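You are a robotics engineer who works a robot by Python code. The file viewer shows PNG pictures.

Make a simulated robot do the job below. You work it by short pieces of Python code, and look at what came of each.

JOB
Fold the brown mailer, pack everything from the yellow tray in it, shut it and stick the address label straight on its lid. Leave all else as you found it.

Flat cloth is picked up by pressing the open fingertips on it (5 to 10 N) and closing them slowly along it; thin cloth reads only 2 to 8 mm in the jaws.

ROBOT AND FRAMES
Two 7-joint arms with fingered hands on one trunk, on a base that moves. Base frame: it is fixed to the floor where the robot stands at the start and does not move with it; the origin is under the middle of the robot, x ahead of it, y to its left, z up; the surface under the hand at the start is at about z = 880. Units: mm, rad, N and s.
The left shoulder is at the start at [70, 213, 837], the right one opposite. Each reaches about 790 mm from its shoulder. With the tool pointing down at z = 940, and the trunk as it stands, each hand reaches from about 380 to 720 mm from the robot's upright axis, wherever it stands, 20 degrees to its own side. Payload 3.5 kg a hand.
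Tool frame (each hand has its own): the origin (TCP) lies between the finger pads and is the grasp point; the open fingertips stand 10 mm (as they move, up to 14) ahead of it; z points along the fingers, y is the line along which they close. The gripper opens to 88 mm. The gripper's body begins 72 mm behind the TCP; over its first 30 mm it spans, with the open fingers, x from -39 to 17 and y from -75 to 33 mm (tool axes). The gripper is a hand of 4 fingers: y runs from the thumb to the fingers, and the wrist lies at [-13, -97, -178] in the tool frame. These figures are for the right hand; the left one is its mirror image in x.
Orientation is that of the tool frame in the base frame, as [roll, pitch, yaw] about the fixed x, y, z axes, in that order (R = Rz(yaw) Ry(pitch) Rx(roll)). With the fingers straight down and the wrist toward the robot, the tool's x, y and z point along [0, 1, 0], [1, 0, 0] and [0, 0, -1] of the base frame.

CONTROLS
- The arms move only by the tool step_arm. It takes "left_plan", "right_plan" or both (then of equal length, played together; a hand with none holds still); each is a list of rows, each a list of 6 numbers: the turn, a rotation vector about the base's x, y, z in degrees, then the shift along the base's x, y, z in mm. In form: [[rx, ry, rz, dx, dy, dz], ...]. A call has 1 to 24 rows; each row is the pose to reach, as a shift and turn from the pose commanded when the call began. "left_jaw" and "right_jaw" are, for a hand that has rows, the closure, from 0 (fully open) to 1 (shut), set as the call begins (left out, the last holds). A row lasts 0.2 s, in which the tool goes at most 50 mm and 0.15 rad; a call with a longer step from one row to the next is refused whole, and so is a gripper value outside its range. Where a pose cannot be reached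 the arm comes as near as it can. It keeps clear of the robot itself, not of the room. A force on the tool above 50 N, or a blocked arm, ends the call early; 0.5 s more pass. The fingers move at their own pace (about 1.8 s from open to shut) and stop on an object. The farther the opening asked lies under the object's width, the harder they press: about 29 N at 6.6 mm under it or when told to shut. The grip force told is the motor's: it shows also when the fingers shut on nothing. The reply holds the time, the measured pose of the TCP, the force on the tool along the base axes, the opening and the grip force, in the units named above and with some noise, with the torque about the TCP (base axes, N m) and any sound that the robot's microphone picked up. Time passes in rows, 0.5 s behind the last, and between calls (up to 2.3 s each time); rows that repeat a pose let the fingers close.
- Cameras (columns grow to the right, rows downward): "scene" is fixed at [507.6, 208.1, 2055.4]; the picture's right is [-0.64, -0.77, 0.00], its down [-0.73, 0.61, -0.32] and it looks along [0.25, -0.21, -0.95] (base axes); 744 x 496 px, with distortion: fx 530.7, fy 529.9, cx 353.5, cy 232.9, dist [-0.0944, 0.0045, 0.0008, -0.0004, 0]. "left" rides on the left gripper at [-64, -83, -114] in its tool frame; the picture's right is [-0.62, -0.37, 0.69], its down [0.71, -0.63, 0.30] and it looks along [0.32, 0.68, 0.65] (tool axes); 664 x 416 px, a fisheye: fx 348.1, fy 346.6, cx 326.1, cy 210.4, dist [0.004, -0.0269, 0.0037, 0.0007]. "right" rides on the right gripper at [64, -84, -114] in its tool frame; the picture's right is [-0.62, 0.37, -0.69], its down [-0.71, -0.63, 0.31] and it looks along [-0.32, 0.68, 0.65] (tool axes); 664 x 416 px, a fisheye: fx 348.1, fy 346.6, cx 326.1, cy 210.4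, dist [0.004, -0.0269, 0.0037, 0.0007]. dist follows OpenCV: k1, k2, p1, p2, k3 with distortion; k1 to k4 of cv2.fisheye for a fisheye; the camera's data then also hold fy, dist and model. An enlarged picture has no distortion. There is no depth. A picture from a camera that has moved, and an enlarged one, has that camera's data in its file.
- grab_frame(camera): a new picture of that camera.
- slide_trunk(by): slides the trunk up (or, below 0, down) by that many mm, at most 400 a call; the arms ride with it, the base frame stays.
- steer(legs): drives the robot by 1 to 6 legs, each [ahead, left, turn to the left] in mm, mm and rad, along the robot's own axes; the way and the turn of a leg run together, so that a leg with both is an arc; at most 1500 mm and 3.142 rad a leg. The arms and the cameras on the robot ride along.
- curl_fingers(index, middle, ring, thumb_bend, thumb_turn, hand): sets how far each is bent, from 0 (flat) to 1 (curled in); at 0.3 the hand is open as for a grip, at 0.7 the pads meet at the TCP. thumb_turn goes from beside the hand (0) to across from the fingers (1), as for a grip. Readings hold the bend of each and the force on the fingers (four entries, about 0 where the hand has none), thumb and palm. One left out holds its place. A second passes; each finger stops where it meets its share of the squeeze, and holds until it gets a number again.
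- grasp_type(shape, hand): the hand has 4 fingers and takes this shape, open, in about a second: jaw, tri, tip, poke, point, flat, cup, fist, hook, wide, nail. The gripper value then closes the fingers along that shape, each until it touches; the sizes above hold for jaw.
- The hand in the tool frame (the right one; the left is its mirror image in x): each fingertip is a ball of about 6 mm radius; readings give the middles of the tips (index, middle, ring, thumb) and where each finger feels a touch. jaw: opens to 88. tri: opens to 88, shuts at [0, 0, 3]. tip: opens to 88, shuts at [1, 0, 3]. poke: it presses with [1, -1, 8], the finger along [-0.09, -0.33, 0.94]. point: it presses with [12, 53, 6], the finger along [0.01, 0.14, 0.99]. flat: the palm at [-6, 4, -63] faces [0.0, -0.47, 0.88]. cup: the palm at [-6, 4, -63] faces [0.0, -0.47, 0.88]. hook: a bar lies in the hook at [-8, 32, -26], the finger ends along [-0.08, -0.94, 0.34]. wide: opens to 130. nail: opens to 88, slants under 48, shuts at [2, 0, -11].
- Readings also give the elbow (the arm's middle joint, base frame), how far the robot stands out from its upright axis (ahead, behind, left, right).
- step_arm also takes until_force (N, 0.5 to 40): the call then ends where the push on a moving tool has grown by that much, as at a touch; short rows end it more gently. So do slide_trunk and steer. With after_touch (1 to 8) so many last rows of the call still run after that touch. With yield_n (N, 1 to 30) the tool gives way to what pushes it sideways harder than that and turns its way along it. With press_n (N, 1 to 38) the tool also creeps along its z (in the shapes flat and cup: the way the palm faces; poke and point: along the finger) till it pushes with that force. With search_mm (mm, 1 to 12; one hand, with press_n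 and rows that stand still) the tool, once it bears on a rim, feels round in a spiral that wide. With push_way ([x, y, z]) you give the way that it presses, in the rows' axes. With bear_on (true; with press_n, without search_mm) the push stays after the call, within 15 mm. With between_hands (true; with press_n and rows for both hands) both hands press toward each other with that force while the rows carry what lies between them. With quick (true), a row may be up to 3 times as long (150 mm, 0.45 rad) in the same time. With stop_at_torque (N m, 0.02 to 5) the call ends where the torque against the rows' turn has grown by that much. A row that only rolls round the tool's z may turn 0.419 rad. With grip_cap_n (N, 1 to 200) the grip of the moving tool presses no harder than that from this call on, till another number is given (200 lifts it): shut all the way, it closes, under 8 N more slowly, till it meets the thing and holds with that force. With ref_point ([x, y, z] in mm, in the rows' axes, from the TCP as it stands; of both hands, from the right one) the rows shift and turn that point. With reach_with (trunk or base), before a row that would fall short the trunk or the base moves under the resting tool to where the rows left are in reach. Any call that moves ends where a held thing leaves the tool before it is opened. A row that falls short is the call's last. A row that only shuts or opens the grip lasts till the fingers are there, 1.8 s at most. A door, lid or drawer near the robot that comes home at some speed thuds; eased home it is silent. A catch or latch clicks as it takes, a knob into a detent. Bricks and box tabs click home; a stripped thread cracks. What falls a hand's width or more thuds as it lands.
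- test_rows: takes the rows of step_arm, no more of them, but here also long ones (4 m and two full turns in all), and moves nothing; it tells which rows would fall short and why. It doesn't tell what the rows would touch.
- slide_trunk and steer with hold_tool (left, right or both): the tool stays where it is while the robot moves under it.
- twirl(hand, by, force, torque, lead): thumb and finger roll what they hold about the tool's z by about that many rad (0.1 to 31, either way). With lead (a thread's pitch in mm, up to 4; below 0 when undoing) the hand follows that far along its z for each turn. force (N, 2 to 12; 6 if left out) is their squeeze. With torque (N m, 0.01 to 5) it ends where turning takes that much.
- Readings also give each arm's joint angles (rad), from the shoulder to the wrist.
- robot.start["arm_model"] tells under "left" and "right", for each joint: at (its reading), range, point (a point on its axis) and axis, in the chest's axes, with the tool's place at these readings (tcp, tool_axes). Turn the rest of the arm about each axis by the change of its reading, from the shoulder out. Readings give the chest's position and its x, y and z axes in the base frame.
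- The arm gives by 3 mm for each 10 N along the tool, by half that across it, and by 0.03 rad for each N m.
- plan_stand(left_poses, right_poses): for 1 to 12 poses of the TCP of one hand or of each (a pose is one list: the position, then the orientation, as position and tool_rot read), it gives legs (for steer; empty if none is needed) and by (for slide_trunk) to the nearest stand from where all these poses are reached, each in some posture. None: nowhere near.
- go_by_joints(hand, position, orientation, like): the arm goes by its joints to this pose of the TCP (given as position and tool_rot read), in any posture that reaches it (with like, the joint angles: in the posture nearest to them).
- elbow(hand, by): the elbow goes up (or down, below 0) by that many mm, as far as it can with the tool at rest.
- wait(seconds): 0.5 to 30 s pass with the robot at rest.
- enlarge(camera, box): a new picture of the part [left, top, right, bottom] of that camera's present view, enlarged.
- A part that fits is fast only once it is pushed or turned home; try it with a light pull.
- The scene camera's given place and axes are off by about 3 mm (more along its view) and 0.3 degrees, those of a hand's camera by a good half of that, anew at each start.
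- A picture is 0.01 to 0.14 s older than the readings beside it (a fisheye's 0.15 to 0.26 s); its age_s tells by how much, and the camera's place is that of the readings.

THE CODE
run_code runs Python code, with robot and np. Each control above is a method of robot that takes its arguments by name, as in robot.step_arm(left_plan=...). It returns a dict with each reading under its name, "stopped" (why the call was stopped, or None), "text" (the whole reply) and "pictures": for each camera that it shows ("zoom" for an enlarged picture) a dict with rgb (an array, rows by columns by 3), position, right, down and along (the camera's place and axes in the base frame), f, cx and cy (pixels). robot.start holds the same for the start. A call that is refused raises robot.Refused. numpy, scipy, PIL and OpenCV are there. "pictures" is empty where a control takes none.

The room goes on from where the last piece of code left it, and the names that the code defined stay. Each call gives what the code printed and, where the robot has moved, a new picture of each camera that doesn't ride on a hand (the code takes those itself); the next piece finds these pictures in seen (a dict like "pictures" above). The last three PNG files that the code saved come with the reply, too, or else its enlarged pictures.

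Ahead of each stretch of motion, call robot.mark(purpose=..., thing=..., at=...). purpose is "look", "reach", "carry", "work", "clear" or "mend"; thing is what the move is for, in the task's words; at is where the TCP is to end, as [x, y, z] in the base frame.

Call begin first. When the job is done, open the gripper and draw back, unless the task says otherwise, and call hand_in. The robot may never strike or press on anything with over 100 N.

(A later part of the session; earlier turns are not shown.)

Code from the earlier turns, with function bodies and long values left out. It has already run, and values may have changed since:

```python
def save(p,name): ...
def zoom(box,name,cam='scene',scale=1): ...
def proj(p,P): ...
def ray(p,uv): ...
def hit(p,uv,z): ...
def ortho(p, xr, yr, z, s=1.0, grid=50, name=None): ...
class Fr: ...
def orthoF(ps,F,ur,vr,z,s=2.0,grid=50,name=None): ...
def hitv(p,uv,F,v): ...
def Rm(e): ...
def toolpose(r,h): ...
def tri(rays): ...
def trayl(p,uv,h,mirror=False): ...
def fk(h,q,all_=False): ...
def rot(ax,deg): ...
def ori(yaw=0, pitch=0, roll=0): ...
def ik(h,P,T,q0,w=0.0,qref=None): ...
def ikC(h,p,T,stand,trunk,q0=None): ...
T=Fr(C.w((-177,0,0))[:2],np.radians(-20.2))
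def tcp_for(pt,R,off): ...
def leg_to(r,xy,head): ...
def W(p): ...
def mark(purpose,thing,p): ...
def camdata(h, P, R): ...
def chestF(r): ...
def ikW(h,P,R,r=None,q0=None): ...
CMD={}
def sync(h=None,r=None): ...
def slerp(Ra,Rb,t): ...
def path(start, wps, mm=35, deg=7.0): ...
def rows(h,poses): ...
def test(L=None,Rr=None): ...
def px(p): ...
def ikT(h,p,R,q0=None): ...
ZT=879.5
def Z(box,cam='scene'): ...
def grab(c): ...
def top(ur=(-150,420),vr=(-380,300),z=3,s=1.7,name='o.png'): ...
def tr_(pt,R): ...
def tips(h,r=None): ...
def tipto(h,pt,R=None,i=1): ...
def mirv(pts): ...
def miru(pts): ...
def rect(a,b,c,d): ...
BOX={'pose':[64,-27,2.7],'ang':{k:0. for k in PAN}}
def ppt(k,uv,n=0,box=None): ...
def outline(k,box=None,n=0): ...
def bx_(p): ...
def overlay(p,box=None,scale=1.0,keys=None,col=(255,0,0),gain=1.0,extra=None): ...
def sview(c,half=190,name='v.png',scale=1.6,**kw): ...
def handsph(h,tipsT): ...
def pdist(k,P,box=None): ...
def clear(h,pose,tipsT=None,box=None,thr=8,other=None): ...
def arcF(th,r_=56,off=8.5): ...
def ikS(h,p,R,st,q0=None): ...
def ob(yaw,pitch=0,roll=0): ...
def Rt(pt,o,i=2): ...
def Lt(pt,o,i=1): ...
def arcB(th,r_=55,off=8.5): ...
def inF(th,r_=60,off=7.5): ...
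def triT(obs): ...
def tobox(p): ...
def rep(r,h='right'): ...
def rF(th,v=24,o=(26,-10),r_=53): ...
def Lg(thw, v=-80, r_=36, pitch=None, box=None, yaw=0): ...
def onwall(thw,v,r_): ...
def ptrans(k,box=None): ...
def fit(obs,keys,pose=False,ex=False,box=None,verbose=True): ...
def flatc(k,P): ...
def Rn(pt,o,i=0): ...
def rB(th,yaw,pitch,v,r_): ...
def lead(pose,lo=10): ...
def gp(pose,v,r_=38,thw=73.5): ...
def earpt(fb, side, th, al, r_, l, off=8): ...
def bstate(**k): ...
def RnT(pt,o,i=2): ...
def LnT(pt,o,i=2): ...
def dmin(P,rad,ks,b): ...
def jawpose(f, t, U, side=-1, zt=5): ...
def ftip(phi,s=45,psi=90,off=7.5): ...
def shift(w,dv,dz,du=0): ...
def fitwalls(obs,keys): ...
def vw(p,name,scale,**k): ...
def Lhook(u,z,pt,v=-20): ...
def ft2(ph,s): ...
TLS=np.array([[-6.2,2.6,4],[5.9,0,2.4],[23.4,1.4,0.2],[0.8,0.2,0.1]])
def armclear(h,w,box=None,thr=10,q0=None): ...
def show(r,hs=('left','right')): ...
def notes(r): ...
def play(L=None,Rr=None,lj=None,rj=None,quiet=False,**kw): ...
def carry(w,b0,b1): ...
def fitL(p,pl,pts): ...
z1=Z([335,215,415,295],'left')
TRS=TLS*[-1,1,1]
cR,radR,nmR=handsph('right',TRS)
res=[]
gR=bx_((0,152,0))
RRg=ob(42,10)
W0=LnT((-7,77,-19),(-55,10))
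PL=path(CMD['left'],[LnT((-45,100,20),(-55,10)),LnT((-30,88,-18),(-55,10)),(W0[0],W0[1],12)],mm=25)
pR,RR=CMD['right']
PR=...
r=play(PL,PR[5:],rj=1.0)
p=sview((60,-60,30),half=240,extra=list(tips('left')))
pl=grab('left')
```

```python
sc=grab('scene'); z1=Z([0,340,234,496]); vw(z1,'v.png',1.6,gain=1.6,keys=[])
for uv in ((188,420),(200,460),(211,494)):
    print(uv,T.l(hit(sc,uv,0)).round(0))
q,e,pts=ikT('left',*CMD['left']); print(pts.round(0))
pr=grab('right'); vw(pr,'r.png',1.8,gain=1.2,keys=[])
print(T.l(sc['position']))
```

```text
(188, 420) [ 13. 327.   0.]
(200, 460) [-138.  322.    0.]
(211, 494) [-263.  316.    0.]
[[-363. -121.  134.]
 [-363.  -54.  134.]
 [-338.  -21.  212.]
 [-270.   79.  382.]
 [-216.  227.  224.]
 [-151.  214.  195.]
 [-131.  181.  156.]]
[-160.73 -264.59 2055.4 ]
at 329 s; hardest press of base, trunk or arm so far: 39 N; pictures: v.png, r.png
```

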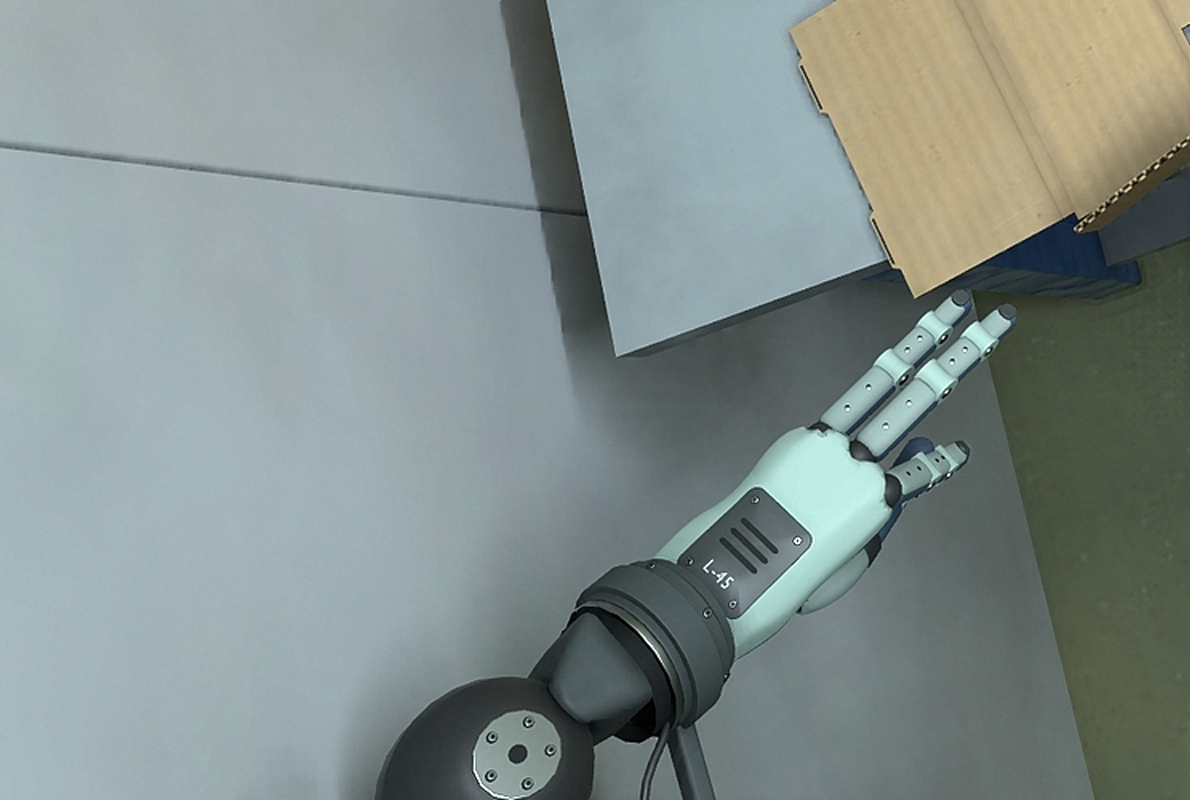

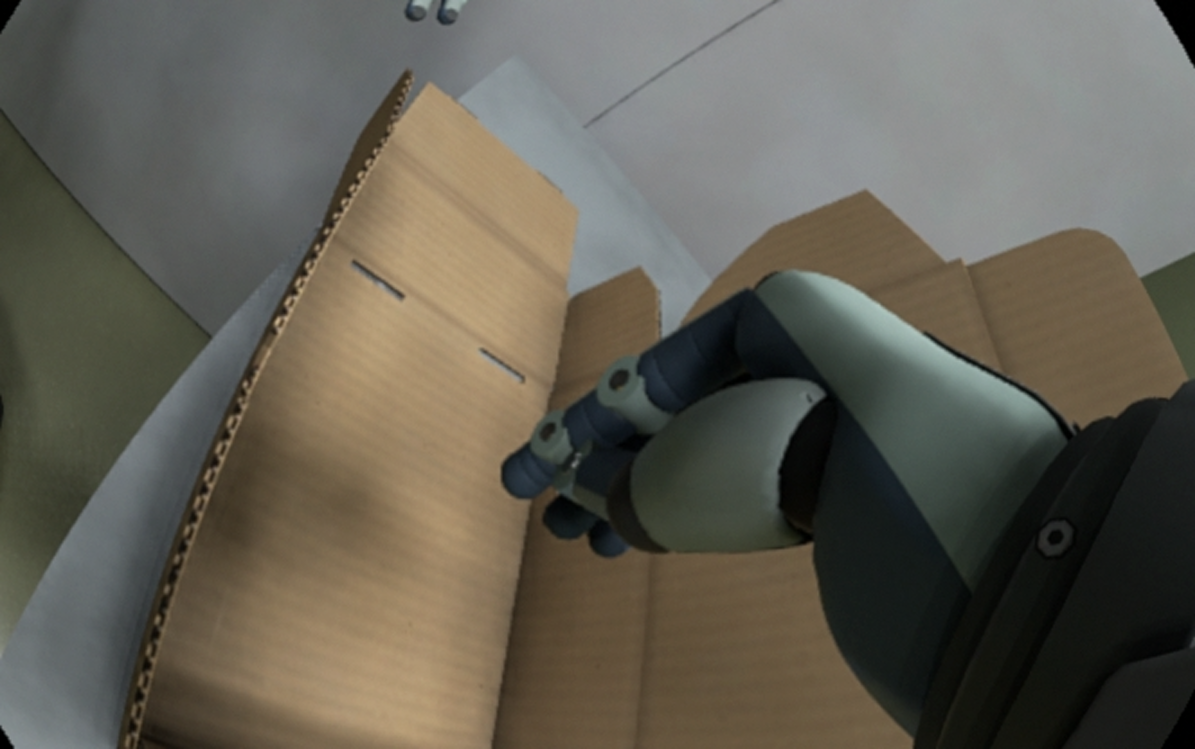

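```python
def vmax(w,q0=None):
    q,e,pts=ikT('left',w[0],w[1],q0); return round(e),int(pts[3:,1].max())
sync()
W0=LnT((-6,75,-19),(-30,10))
wl=[LnT((-40,55,55),(-32,10)),LnT((-40,68,5),(-30,10))]
PL=path(CMD['left'],wl,mm=22,deg=5); print([vmax(w) for w in PL],vmax(W0))
PR=path(CMD['right'],[(bx_((-10,20,125)),ob(62,6)),(gR+[-3,-8,100],RRg),(gR+[0,0,45],RRg,28),(gR+[0,0,17],RRg,14)],mm=40)
test(PL,PR)
mark('mend','left arm away from the partition',PL[-1][0])
r=play(PL,PR,rj=1.0)
r=robot.curl_fingers(index=0,middle=0,ring=0,thumb_bend=1,hand='left'); show(r,['left']); print(r['left_fingertips'],r['right_fingertips']); print(ikT('left',*CMD['left'])[2].round(0)[3:])
p=sview((60,-60,30),half=240,extra=list(tips('left')))
```

```text
[(0, 215), (0, 203), (0, 191), (0, 179), (0, 166), (0, 153), (0, 157), (0, 161), (0, 165)] (0, 179)
every row is in reach
left fingertips at the last pose, as now bent (base frame): [[678.0, 491.0, 848.0], [728.0, 457.0, 883.0], [737.0, 473.0, 886.0], [681.0, 500.0, 871.0]]
right fingertips at the last pose, as now bent (base frame): [[812.0, 358.0, 894.0], [817.0, 344.0, 897.0], [830.0, 336.0, 897.0], [825.0, 358.0, 901.0]]
t 334.3 stopped None
  left T [-120.7   81.5  -29. ] y [ 0.85 -0.49  0.18] z [ 0.15 -0.09 -0.98] F [ 0.2 -0.9 -0.6] w 9.5 g 0.0 ff [0.1, 0.0, 0.1, 0.0, 0.0, 0.0] elbow [-239.   64.  372.]
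  right T [ 76.8 -19.9  17.7] y [0.59 0.79 0.17] z [ 0.1   0.14 -0.98] F [ 0.  -0.3  0.2] w 0.1 g 26.3 ff [0.0, 0.0, 0.0, 0.0, 0.0, 0.0] elbow [-123. -371.  263.]
t 335.6 stopped None
  left T [-120.5   81.4  -29. ] y [ 0.85 -0.49  0.18] z [ 0.15 -0.09 -0.98] F [ 0.1  0.4 -0.8] w 21.5 g 0.0 ff [0.1, 0.1, 0.1, 0.1, 0.0, 0.0] elbow [-243.   67.  375.]
[[-8.1, 57.0, -1.0], [8.4, 88.6, -17.5], [26.9, 82.2, -20.9], [-3.9, 23.9, -13.9]] [[5.1, -3.3, 2.3], [-9.1, -5.7, -1.1], [-21.9, 2.0, -0.7], [-1.7, 11.8, -3.6]]
[[-239.   67.  373.]
 [-278.  166.  176.]
 [-223.  156.  130.]
 [-189.  136.   92.]]
at 336 s; hardest press of base, trunk or arm so far: 39 N; pictures: scene, v.png
```

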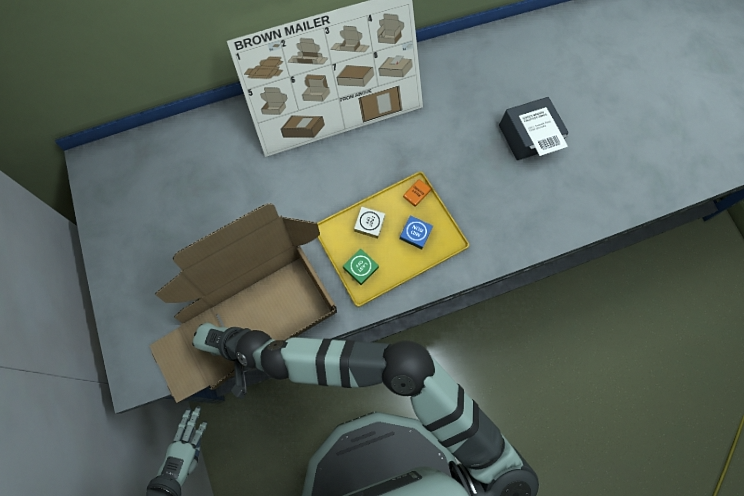

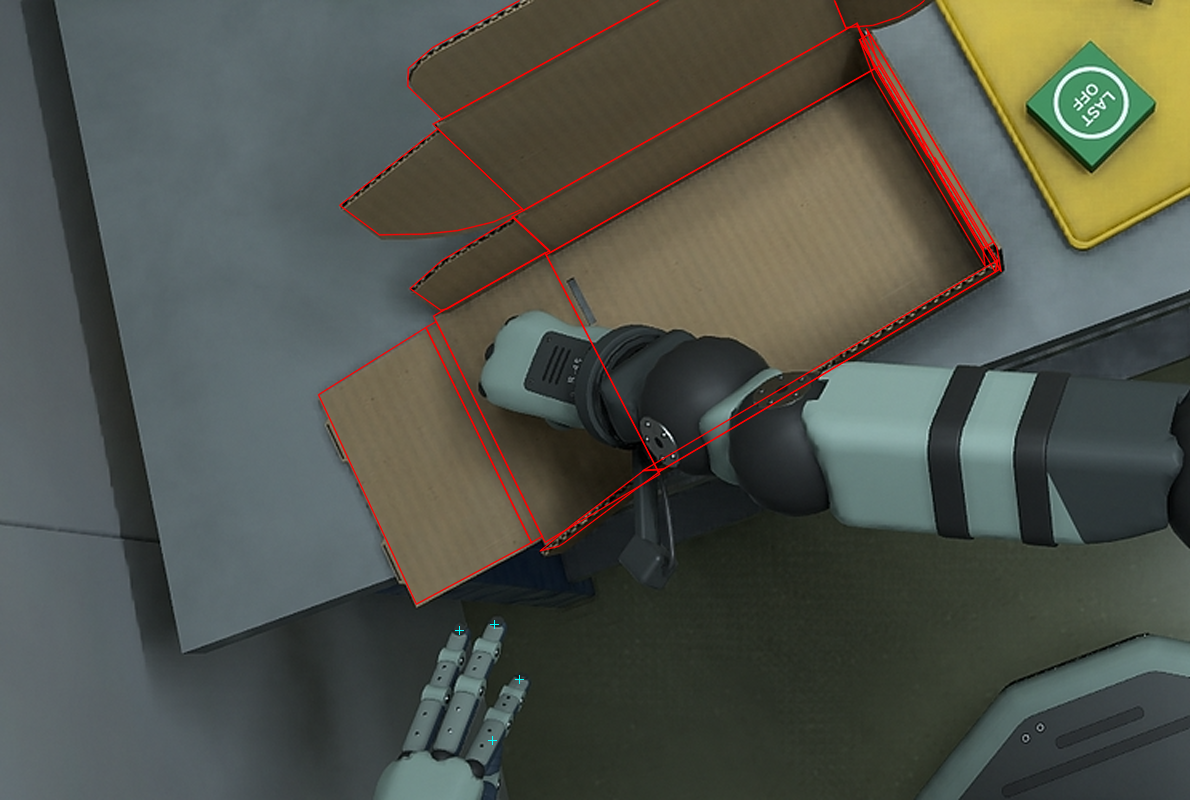

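```python
sync()
mark('reach','left inner side panel of the mailer (under its corner)',W0[0])
r=play(Rr=[CMD['right']]*6,press_n=22,push_way=[0,0,-1],bear_on=True); rep(r)
PL=path(CMD['left'],[LnT((-30,72,-19),(-30,10)),(W0[0],W0[1],10)],mm=14)
r=play(L=PL); print(tips('left'),r['left_fingertips'])
p=sview((40,0,30),half=180,extra=list(tips('left')))
pl=grab('left'); vw(pl,'l.png',1.8,gain=1.4,extra=list(tips('left')))
pr=grab('right'); vw(pr,'r.png',1.8,gain=1.2,extra=list(tips('left')))
```

```text
t 337.4 stopped None
  right T [ 76.9 -16.8   9.8] y [0.59 0.78 0.2 ] z [ 0.11  0.16 -0.98] F [ 0.6  3.8 20.9] w 0.1 g 25.8 ff [23.1, 0.2, 0.0, 0.1, 0.0, 0.1] elbow [-119. -371.  260.]
  > right_touch: [[6.8, -2.5, 5.8], -, -, -]
   F box [ 1.4  3.7 20.9] [23.1, 0.2, 0.0, 0.1, 0.0, 0.1] [array([ -5., 156.,   8.]), array([  3., 144.,   9.]), array([ 16., 138.,  11.])]
t 338.9 stopped None
  left T [-87.2  87.6 -51.8] y [ 0.86 -0.49  0.17] z [ 0.15 -0.08 -0.98] F [-0.5  0.   0.2] w 43.4 g 0.2 ff [0.0, 0.0, 0.1, 0.1, 0.1, 0.0] elbow [-218.   78.  356.]
  > right_touch: [[6.6, -3.1, 4.1], -, -, -]
[[-26.   40.9 -17.6]
 [-10.   53.  -19.2]
 [ -6.8  72.5 -16.9]
 [-70.3  75.2 -34.6]] [[-10.0, 81.1, -20.6], [8.4, 88.6, -17.5], [26.9, 82.2, -20.9], [-2.3, 23.5, -13.4]]
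at 341 s; hardest press of base, trunk or arm so far: 39 N; pictures: scene, v.png, l.png, r.png
```

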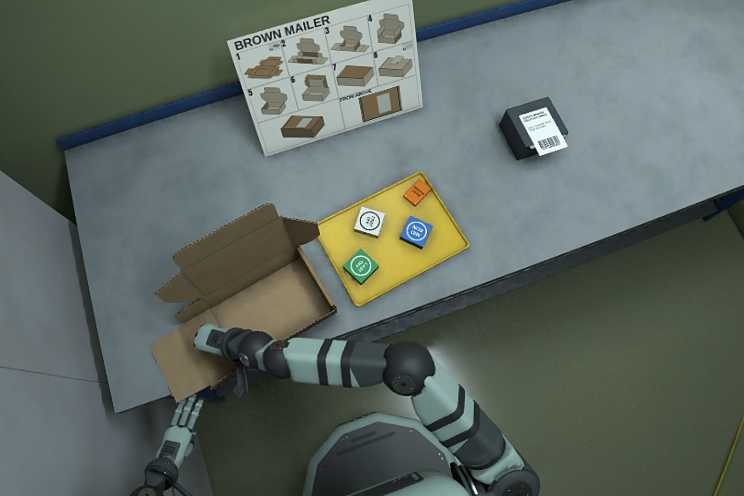

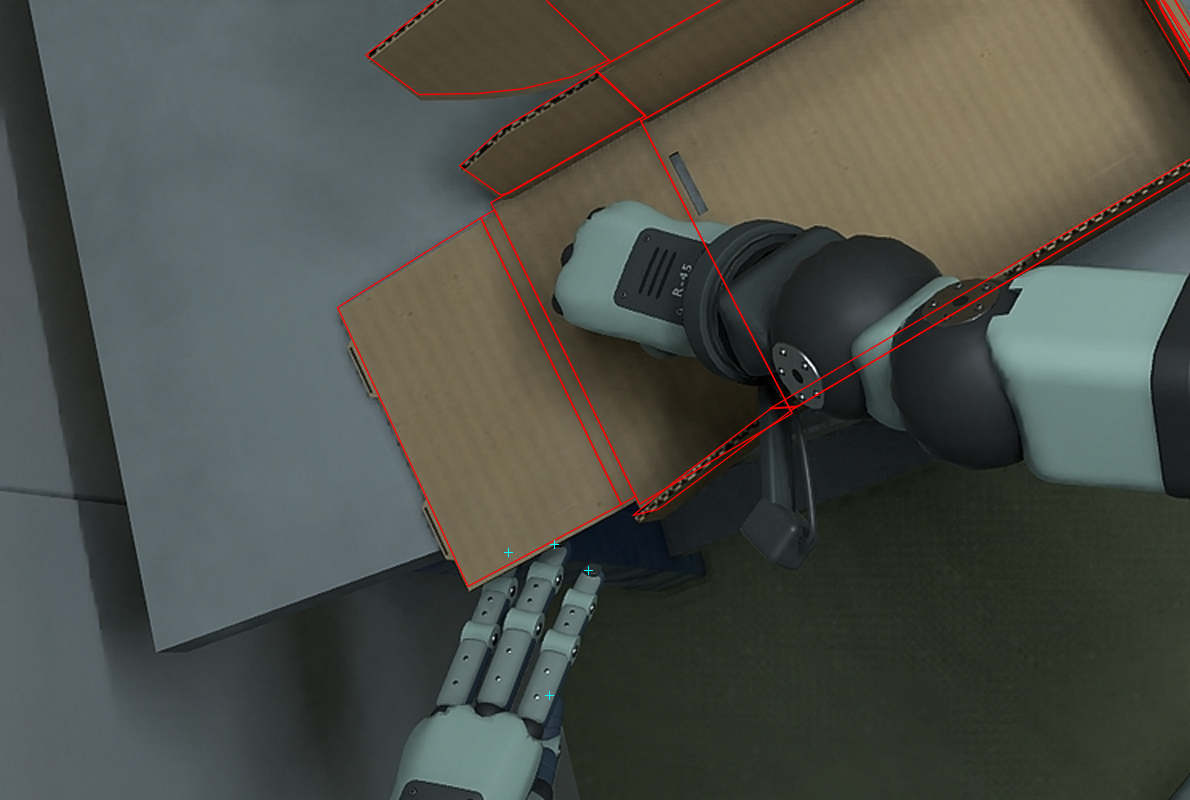

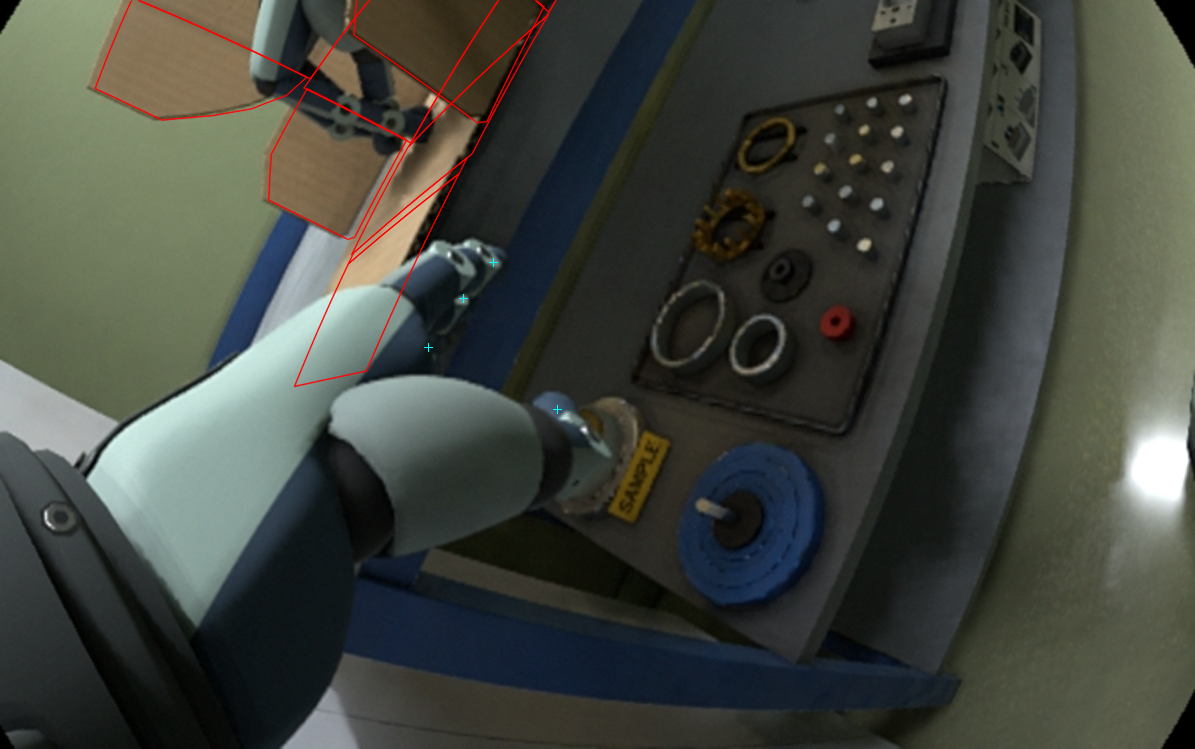

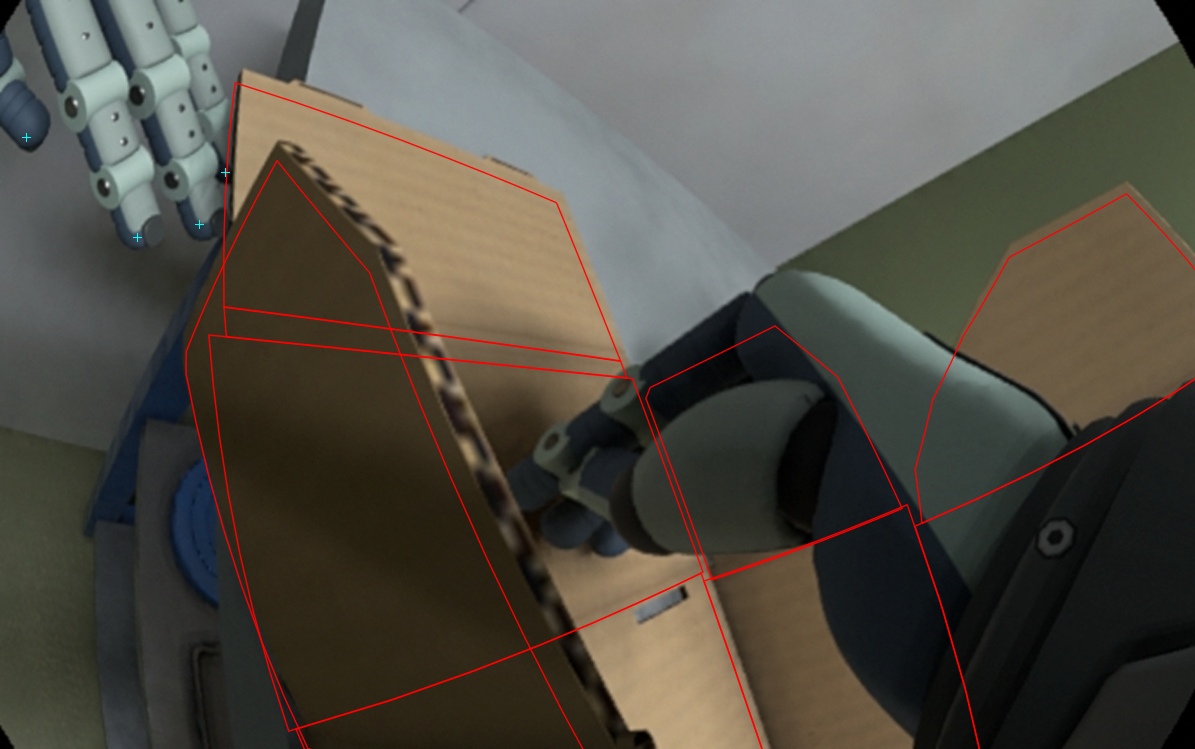

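```python
FL0=np.array([[-10.0,81.1,-20.6],[8.4,88.6,-17.5],[26.9,82.2,-20.9],[-2.3,23.5,-13.4]])
def Ln(pt,o,i=1): return LnT(bx_(pt),o,i)   # box point, absolute yaw
sync('left')
wl=[LnT((-4.5,76,-12),(-31,10))+(8,),LnT((-4.5,77,5),(-33,10))+(9,),Ln((-62,250,14),(-38,6),1)+(9,),Ln((-50,250,22),(-42,3),1)+(10,),Ln((-60,240,33),(-46,0),0),Ln((-58,227,48),(-52,0),0),Ln((-56,210,57),(-58,0),0),Ln((-56,193,58),(-62,0),0)]
P=path(CMD['left'],wl,mm=11,deg=4); print(len(P),[vmax(w) for w in wl]); test(L=P)
print([clear('left',w[:2],FL0,bstate(sL=90),thr=5,other=('right',CMD['right'])) for w in wl[-2:]])
mark('work','left inner side panel of the mailer (crease)',P[-1][0])
r=play(L=P,until_force=9); rep(r,'left'); rep(r)
BOX['ang']['sL']=95
p=sview((40,0,30),half=180,extra=list(tips('left')))
pr=grab('right'); vw(pr,'r.png',1.8,gain=1.2,extra=list(tips('left')))
```

```text
17 [(0, 185), (0, 190), (0, 204), (0, 212), (0, 213), (0, 215), (0, 213), (0, 205)]
every row is in reach
left fingertips at the last pose, as now bent (base frame): [[769.0, 404.0, 937.0], [789.0, 399.0, 933.0], [806.0, 407.0, 937.0], [769.0, 463.0, 930.0]]
[{}, {'iL:idx': -6, 'iL:mid': -6, 'iL:ring': 1}]
   dev left [-0.6  1.7  2.4]
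t 349.3 stopped None
  left T [-16.1  88.8  39.8] y [ 0.47 -0.88  0.  ] z [ 0. -0. -1.] F [-1.2  1.3 -0.7] w 45.6 g 1.1 ff [0.0, 1.9, 0.0, 0.0, 0.1, 0.0] elbow [-214.   48.  365.]
  > left_touch: [-, [6.1, 98.0, -17.9], -, -]
  > right_touch: [[6.4, -2.9, 4.7], -, -, -]
   F box [-0.9  1.5 -0.7] [0.0, 1.9, 0.0, 0.0, 0.1, 0.0] [array([-53., 194.,  62.]), array([-36., 191.,  58.]), array([-20., 205.,  59.])]
   F box [-3.8 -3.7 22.7] [25.1, 0.0, 0.1, 0.0, 0.0, 0.1] [array([ -8., 151.,  10.]), array([  1., 140.,  12.]), array([ 15., 136.,  13.])]
at 350 s; hardest press of base, trunk or arm so far: 39 N; pictures: scene, v.png, r.png
```

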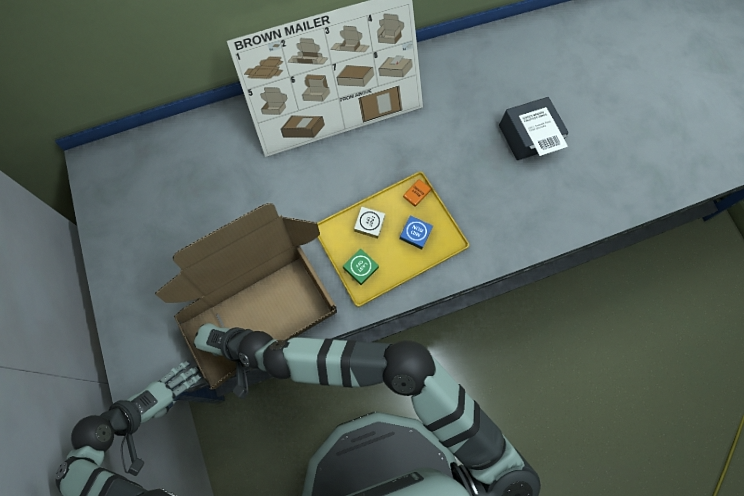

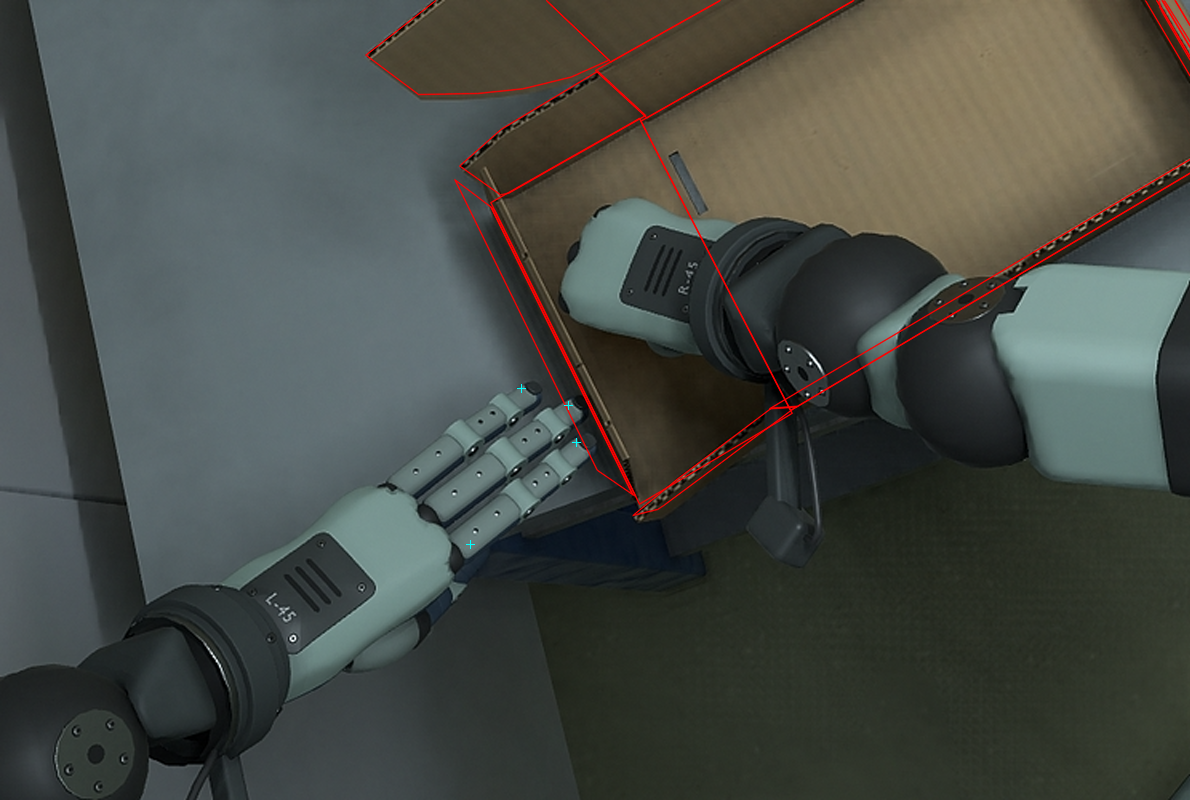

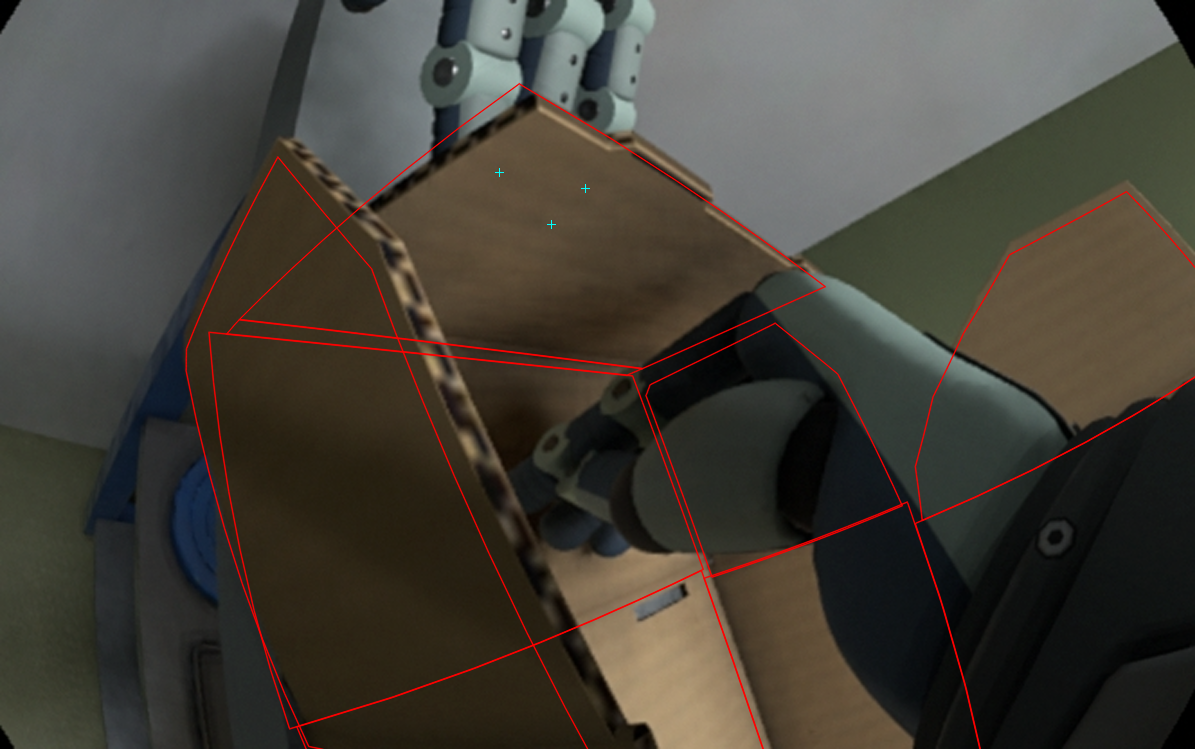

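```python
sync('left'); yb=BOX['pose'][2]
def Lb(pt,o,i=1): return LnT(bx_(pt),(o[0]+BOX['pose'][2],o[1]),i)   # box point, box yaw
EF=[(85,-20,42,52,-86,-22,2),(86,10,42,52,-88,-24,2),(87,35,42,54,-92,-25,2),(87,60,41,58,-98,-25,2),(86,85,40,60,-105,-22,2),(85,105,40,46,-112,-20,1),(85,124,40,48,-116,-18,1)]
wF=[Lb(earpt(-1,1,th,al,r_,l),(yw,pt),i) for th,al,r_,l,yw,pt,i in EF]
hR=bx_((-10,-22,0)); RRh=ob(12,12); wH=(hR+[0,0,11],RRh)
for e,w in zip(EF,wF): print(e[1],vmax(w),clear('left',w,FL0,bstate(sL=52,eFL=max(e[1],-6)),thr=6,other=('right',wH)))
print(ikT('right',*wH)[:2],clear('right',wH,TRS,thr=8))
PL=path(CMD['left'],[Ln((-62,220,53),(-54,-3),0)+(14,),Ln((-88,238,46),(-48,-8),0)+(18,),Ln((-128,232,44),(-52,-15),0)],mm=25); print([vmax(w) for w in PL])
mark('clear','left inner side panel of the mailer',PL[-1][0])
r=play(L=PL,quiet=True)
pR,RR=CMD['right']
PR=path(CMD['right'],[(pR+[0,0,28],RR,14),(pR+[3,-10,62],RR,35)])
mark('reach','base of the mailer (hold it down)',wH[0])
r=play(Rr=PR,quiet=True); sync()
PR=path(CMD['right'],[(hR+[0,30,62],ob(20,12)),(hR+[0,0,35],RRh,22),(hR+[0,0,14],RRh,11)],mm=32)
print([clear('right',w,TRS,thr=6) for w in PR])
PL=path(CMD['left'],[Lb((-118,205,44),(-76,-20),2),wF[0]],mm=16,deg=4); test(PL,PR)
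r=play(PL,PR)
r=play(Rr=[CMD['right']]*6,press_n=22,push_way=[0,0,-1],bear_on=True); rep(r)
BOX['ang']['sL']=52
p=sview((70,-60,30),half=220,extra=list(tips('left')))
```

```text
-20 (0, 82) {}
10 (0, 91) {'eFL:ring': -2}
35 (0, 96) {'eFL:ring': -1}
60 (0, 97) {'eFL:ring': -1}
85 (0, 100) {'eFL:mid': 2, 'eFL:ring': 0}
105 (0, 98) {'eFL:mid': 1, 'eFL:ring': 3}
124 (0, 91) {'eFL:idx': 5, 'eFL:mid': 1}
(array([ 2.25,  0.03,  1.03,  1.72,  0.74,  0.22, -0.25]), np.float64(0.002049948244938082)) {'base:idx': -1, 'base:thumb': 2, 'base:mid': 0, 'base:ring': 2, 'table:idx': 2, 'table:thumb': 5, 'table:mid': 3, 'table:ring': 5}
[(0, 205), (0, 204), (0, 203), (0, 197), (0, 191), (0, 185), (0, 169), (0, 153)]
   dev left [ 2.6  0.1 -3.8]
   dev right [ -1.8  -2.  -12.6]
[{}, {}, {}, {}, {}, {}, {}, {}, {'base:idx': 2, 'base:thumb': 5, 'base:mid': 3, 'base:ring': 5, 'table:idx': 5, 'table:mid': 6}]
every row is in reach
left fingertips at the last pose, as now bent (base frame): [[676.0, 384.0, 922.0], [694.0, 376.0, 915.0], [714.0, 380.0, 921.0], [688.0, 439.0, 938.0]]
right fingertips at the last pose, as now bent (base frame): [[779.0, 188.0, 891.0], [774.0, 174.0, 893.0], [783.0, 160.0, 893.0], [788.0, 182.0, 897.0]]
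t 357.6 stopped None
  left T [-78.3  42.3  53.1] y [ 0.25 -0.89 -0.37] z [-0.1   0.36 -0.93] F [-0.1  0.4 -0.8] w 43.5 g 0.0 ff [0.0, 0.0, 0.0, 0.1, 0.0, 0.1] elbow [-223. -101.  392.]
  right T [  99.9 -192.4   14.9] y [0.9  0.39 0.21] z [ 0.19  0.09 -0.98] F [ 0.8  0.2 -0.3] w 0.1 g 26.1 ff [0.0, 0.0, 0.0, 0.0, 0.0, 0.0] elbow [-127. -475.  311.]
t 359.0 stopped None
  right T [ 100.5 -190.4   10.6] y [0.9  0.38 0.23] z [ 0.2   0.1  -0.97] F [-1.5 -1.  22.8] w 0.1 g 26.0 ff [25.7, 0.1, 0.1, 0.1, 0.0, 0.1] elbow [-124. -474.  306.]
  > right_touch: [[7.5, 0.1, 4.7], -, -, -]
   F box [-1.6 -0.7 22.8] [25.7, 0.1, 0.1, 0.1, 0.0, 0.1] [array([-13., -16.,   9.]), array([-14., -31.,  10.]), array([ -4., -42.,  11.])]
at 359 s; hardest press of base, trunk or arm so far: 39 N; pictures: scene, v.png
```

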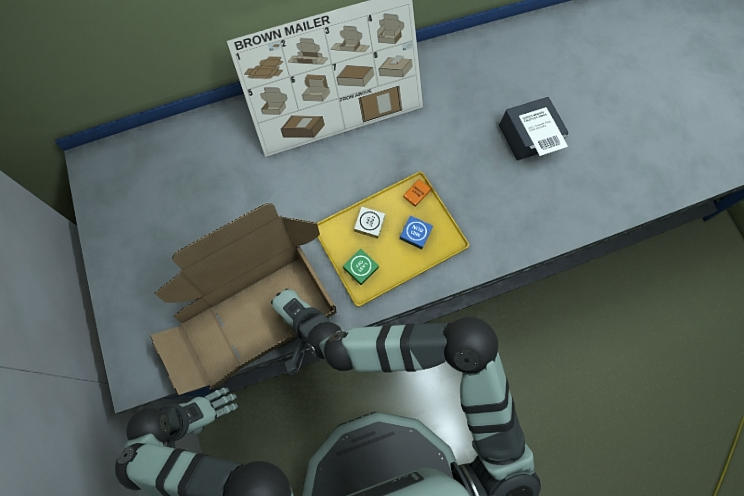

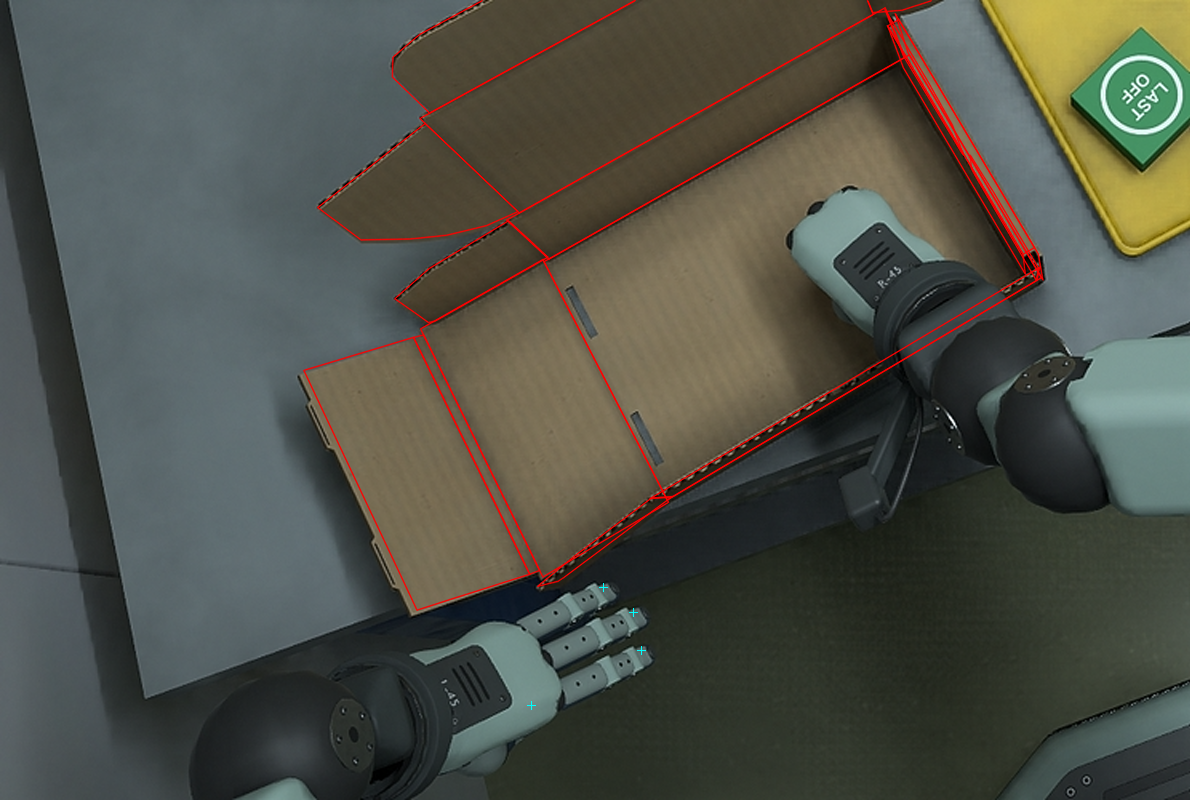

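```python
r=play(Rr=[CMD['right']]*3,press_n=32,push_way=[0,0,-1],bear_on=True,quiet=True); rep(r); sync('left')
Pc=path(CMD['left'],wF[1:],mm=13,deg=5)
mark('work','left front ear of the mailer (fold in)',wF[-1][0])
r=play(L=Pc,until_force=4.5); rep(r,'left'); rep(r)
BOX['ang']['eFL']=124
EB=[(84,-16,42,52,-84,-24,0),(85,10,42,52,-86,-25,0),(86,35,42,54,-86,-25,0),(86,60,41,58,-80,-25,0),(86,85,40,60,-72,-22,0),(85,105,40,46,-64,-20,1),(84,126,40,48,-56,-18,1)]
wB=[Lb(earpt(1,1,th,al,r_,l),(yw,pt),i) for th,al,r_,l,yw,pt,i in EB]
for e,w in zip(EB,wB): print(e[1],vmax(w),clear('left',w,FL0,bstate(eFL=66,eBL=max(e[1],0)),thr=6,other=('right',CMD['right'])),armclear('left',w,thr=15))
p=sview((70,-60,30),half=220,extra=list(tips('left')))
pr=grab('right'); vw(pr,'r.png',1.8,gain=1.2)
```

```text
F box [-2.3 -1.9 32.3] [34.6, 0.0, 0.1, 0.1, 0.0, 0.0] [array([-13., -16.,   7.]), array([-14., -31.,  10.]), array([ -4., -42.,  11.])]
t 370.1 stopped None
  left T [67.7  7.9 53.8] y [-0.24 -0.92 -0.31] z [ 0.08  0.3  -0.95] F [-0.3 -0.1 -0.7] w 43.5 g 0.1 ff [0.0, 0.5, 0.1, 0.0, 0.0, 0.0] elbow [-148.   -7.  335.]
  > left_touch: [-, [13.1, 100.5, -23.2], -, -]
  > right_touch: [[7.1, -0.3, 5.6], -, -, -]
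   F box [-0.3 -0.  -0.7] [0.0, 0.5, 0.1, 0.0, 0.0, 0.0] [array([-49., 109.,  47.]), array([-31.,  87.,  46.]), array([-15.,  92.,  47.])]
   F box [-1.6 -2.1 30.7] [34.1, 0.1, 0.0, 0.1, 0.1, 0.1] [array([-12., -16.,   8.]), array([-13., -31.,  11.]), array([ -3., -42.,  12.])]
-16 (0, 127) {} {'el': [-114.0, 52.0, 249.0], 'err': 0.0}
10 (0, 133) {'eBL:idx': -2} {'el': [-127.0, 51.0, 276.0], 'err': 0.0}
35 (0, 131) {'eBL:idx': -1} {'el': [-140.0, 39.0, 304.0], 'err': 0.0}
60 (0, 113) {'eBL:idx': 0} {'el': [-155.0, 6.0, 336.0], 'err': 0.0}
85 (0, 92) {'eBL:idx': 0, 'eBL:mid': 2} {'el': [-171.0, -20.0, 358.0], 'err': 0.0}
105 (0, 69) {'eBL:idx': 3, 'eBL:mid': 1} {'el': [-187.0, -41.0, 373.0], 'err': 0.0}
126 (0, 45) {'eFL:thumb': -3, 'eBL:mid': 0, 'eBL:ring': 5} {'el': [-197.0, -59.0, 380.0], 'err': 0.0}
at 373 s; hardest press of base, trunk or arm so far: 39 N; pictures: scene, v.png, r.png
```

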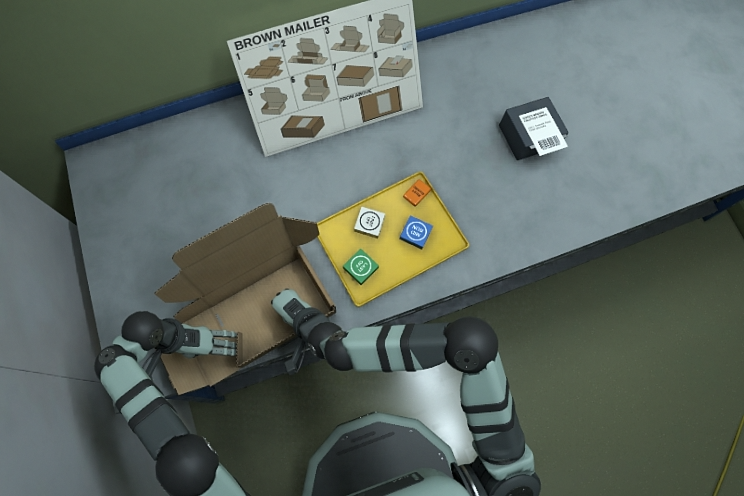

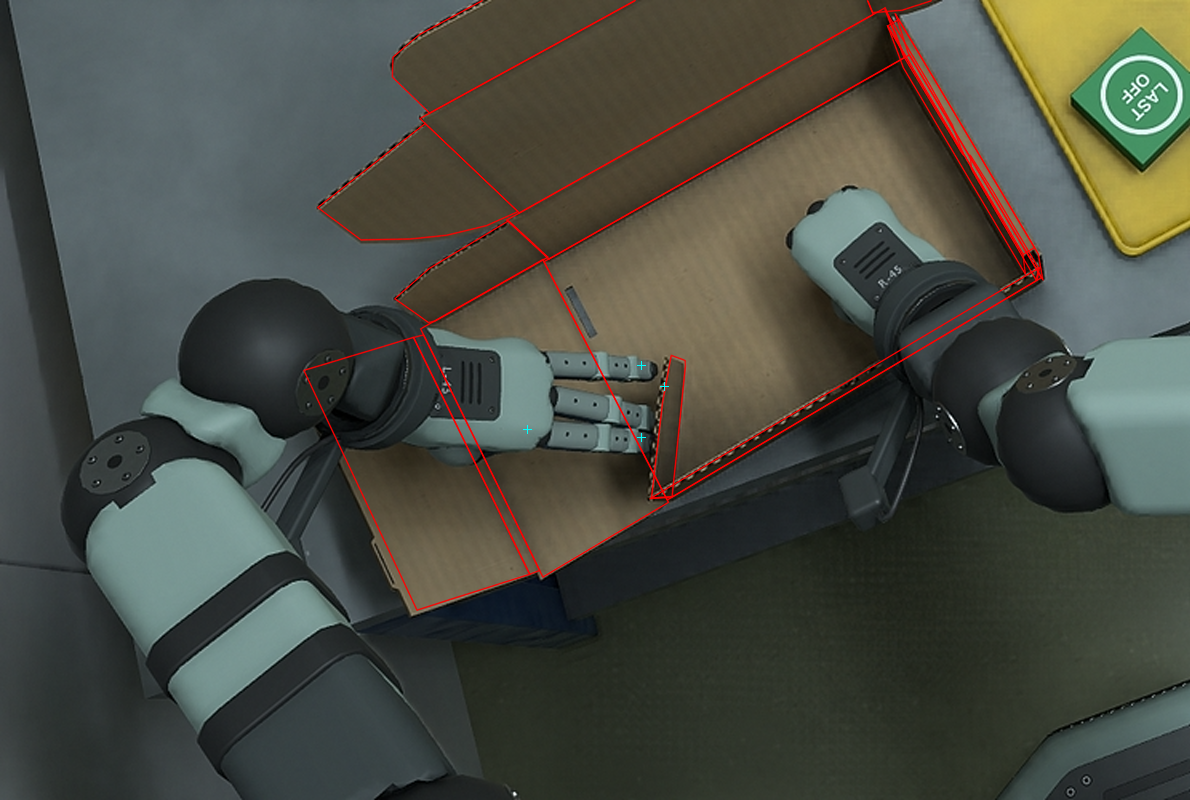

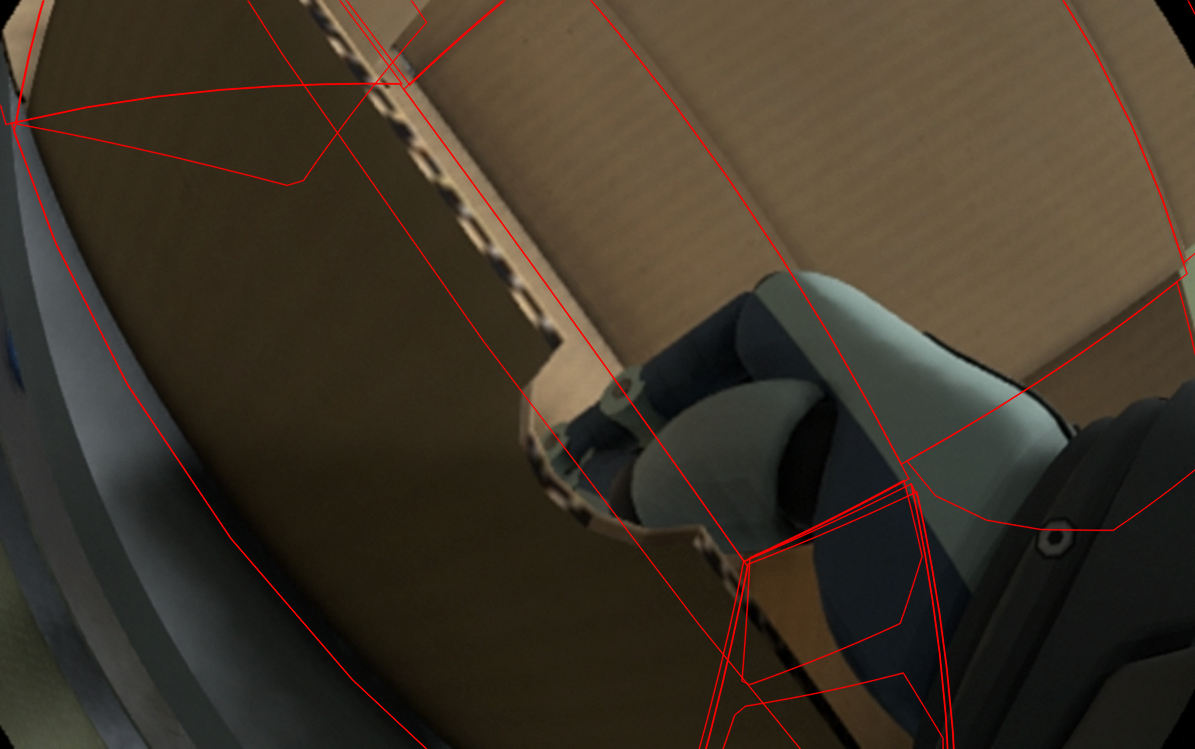

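```python
EB[-2]=(85,105,40,46,-68,-24,1); EB[-1]=(84,126,42,48,-64,-25,1)
wB=[Lb(earpt(1,1,th,al,r_,l),(yw,pt),i) for th,al,r_,l,yw,pt,i in EB]
print(clear('left',wB[-1],FL0,bstate(eFL=66,eBL=126),thr=6))
sync('left')
Pb=path(CMD['left'],[Lb((-22,122,48),(-108,-21),1)+(16,),Lb((-8,170,52),(-98,-25),1)+(24,),Lb((50,207,60),(-88,-27),0),Lb((100,205,54),(-84,-26),0),wB[0]+(18,)],mm=30)
print([clear('left',w,FL0,bstate(eFL=66),thr=6) for w in Pb[2:]],max(vmax(w)[1] for w in Pb)); test(L=Pb)
mark('reach','left rear ear of the mailer',wB[0][0])
r=play(L=Pb,quiet=True); sync('left')
mark('work','left rear ear of the mailer (fold in)',wB[-1][0])
r=play(L=path(CMD['left'],wB[1:],mm=13,deg=5),until_force=4.5); rep(r,'left'); rep(r)
BOX['ang'].update(eFL=66,eBL=126)
p=sview((70,-60,30),half=220,extra=list(tips('left')))
pl=grab('left'); vw(pl,'l.png',1.8,gain=1.4)
```

```text
{'eBL:mid': 0, 'eBL:ring': 2}
[{'eFL:idx': 3, 'eFL:mid': -7}, {'eFL:mid': 2}, {}, {'iL:thumb': 5}, {}, {}, {}, {}, {}, {}, {}] 160
every row is in reach
left fingertips at the last pose, as now bent (base frame): [[921.0, 350.0, 921.0], [948.0, 336.0, 918.0], [959.0, 347.0, 921.0], [932.0, 404.0, 939.0]]
t 386.1 stopped None
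  left T [63.8 -5.5 69. ] y [ 0.55 -0.72 -0.42] z [-0.25  0.33 -0.91] F [-1.5  0.1 -0.4] w 43.5 g 0.3 ff [0.0, 0.9, 0.0, 0.0, 0.0, 0.1] elbow [-208.    3.  378.]
  > left_touch: [-, [9.5, 97.4, -18.5], -, -]
  > right_touch: [[7.3, -0.8, 5.5], -, -, -]
   F box [-1.5  0.4 -0.4] [0.0, 0.9, 0.0, 0.0, 0.0, 0.1] [array([17., 90., 55.]), array([35., 89., 47.]), array([ 51., 105.,  52.])]
   F box [-1.4 -1.5 30.7] [34.6, 0.1, 0.1, 0.0, 0.0, 0.0] [array([-12., -16.,   8.]), array([-13., -31.,  11.]), array([ -2., -42.,  12.])]
at 387 s; hardest press of base, trunk or arm so far: 39 N; pictures: scene, v.png, l.png
```

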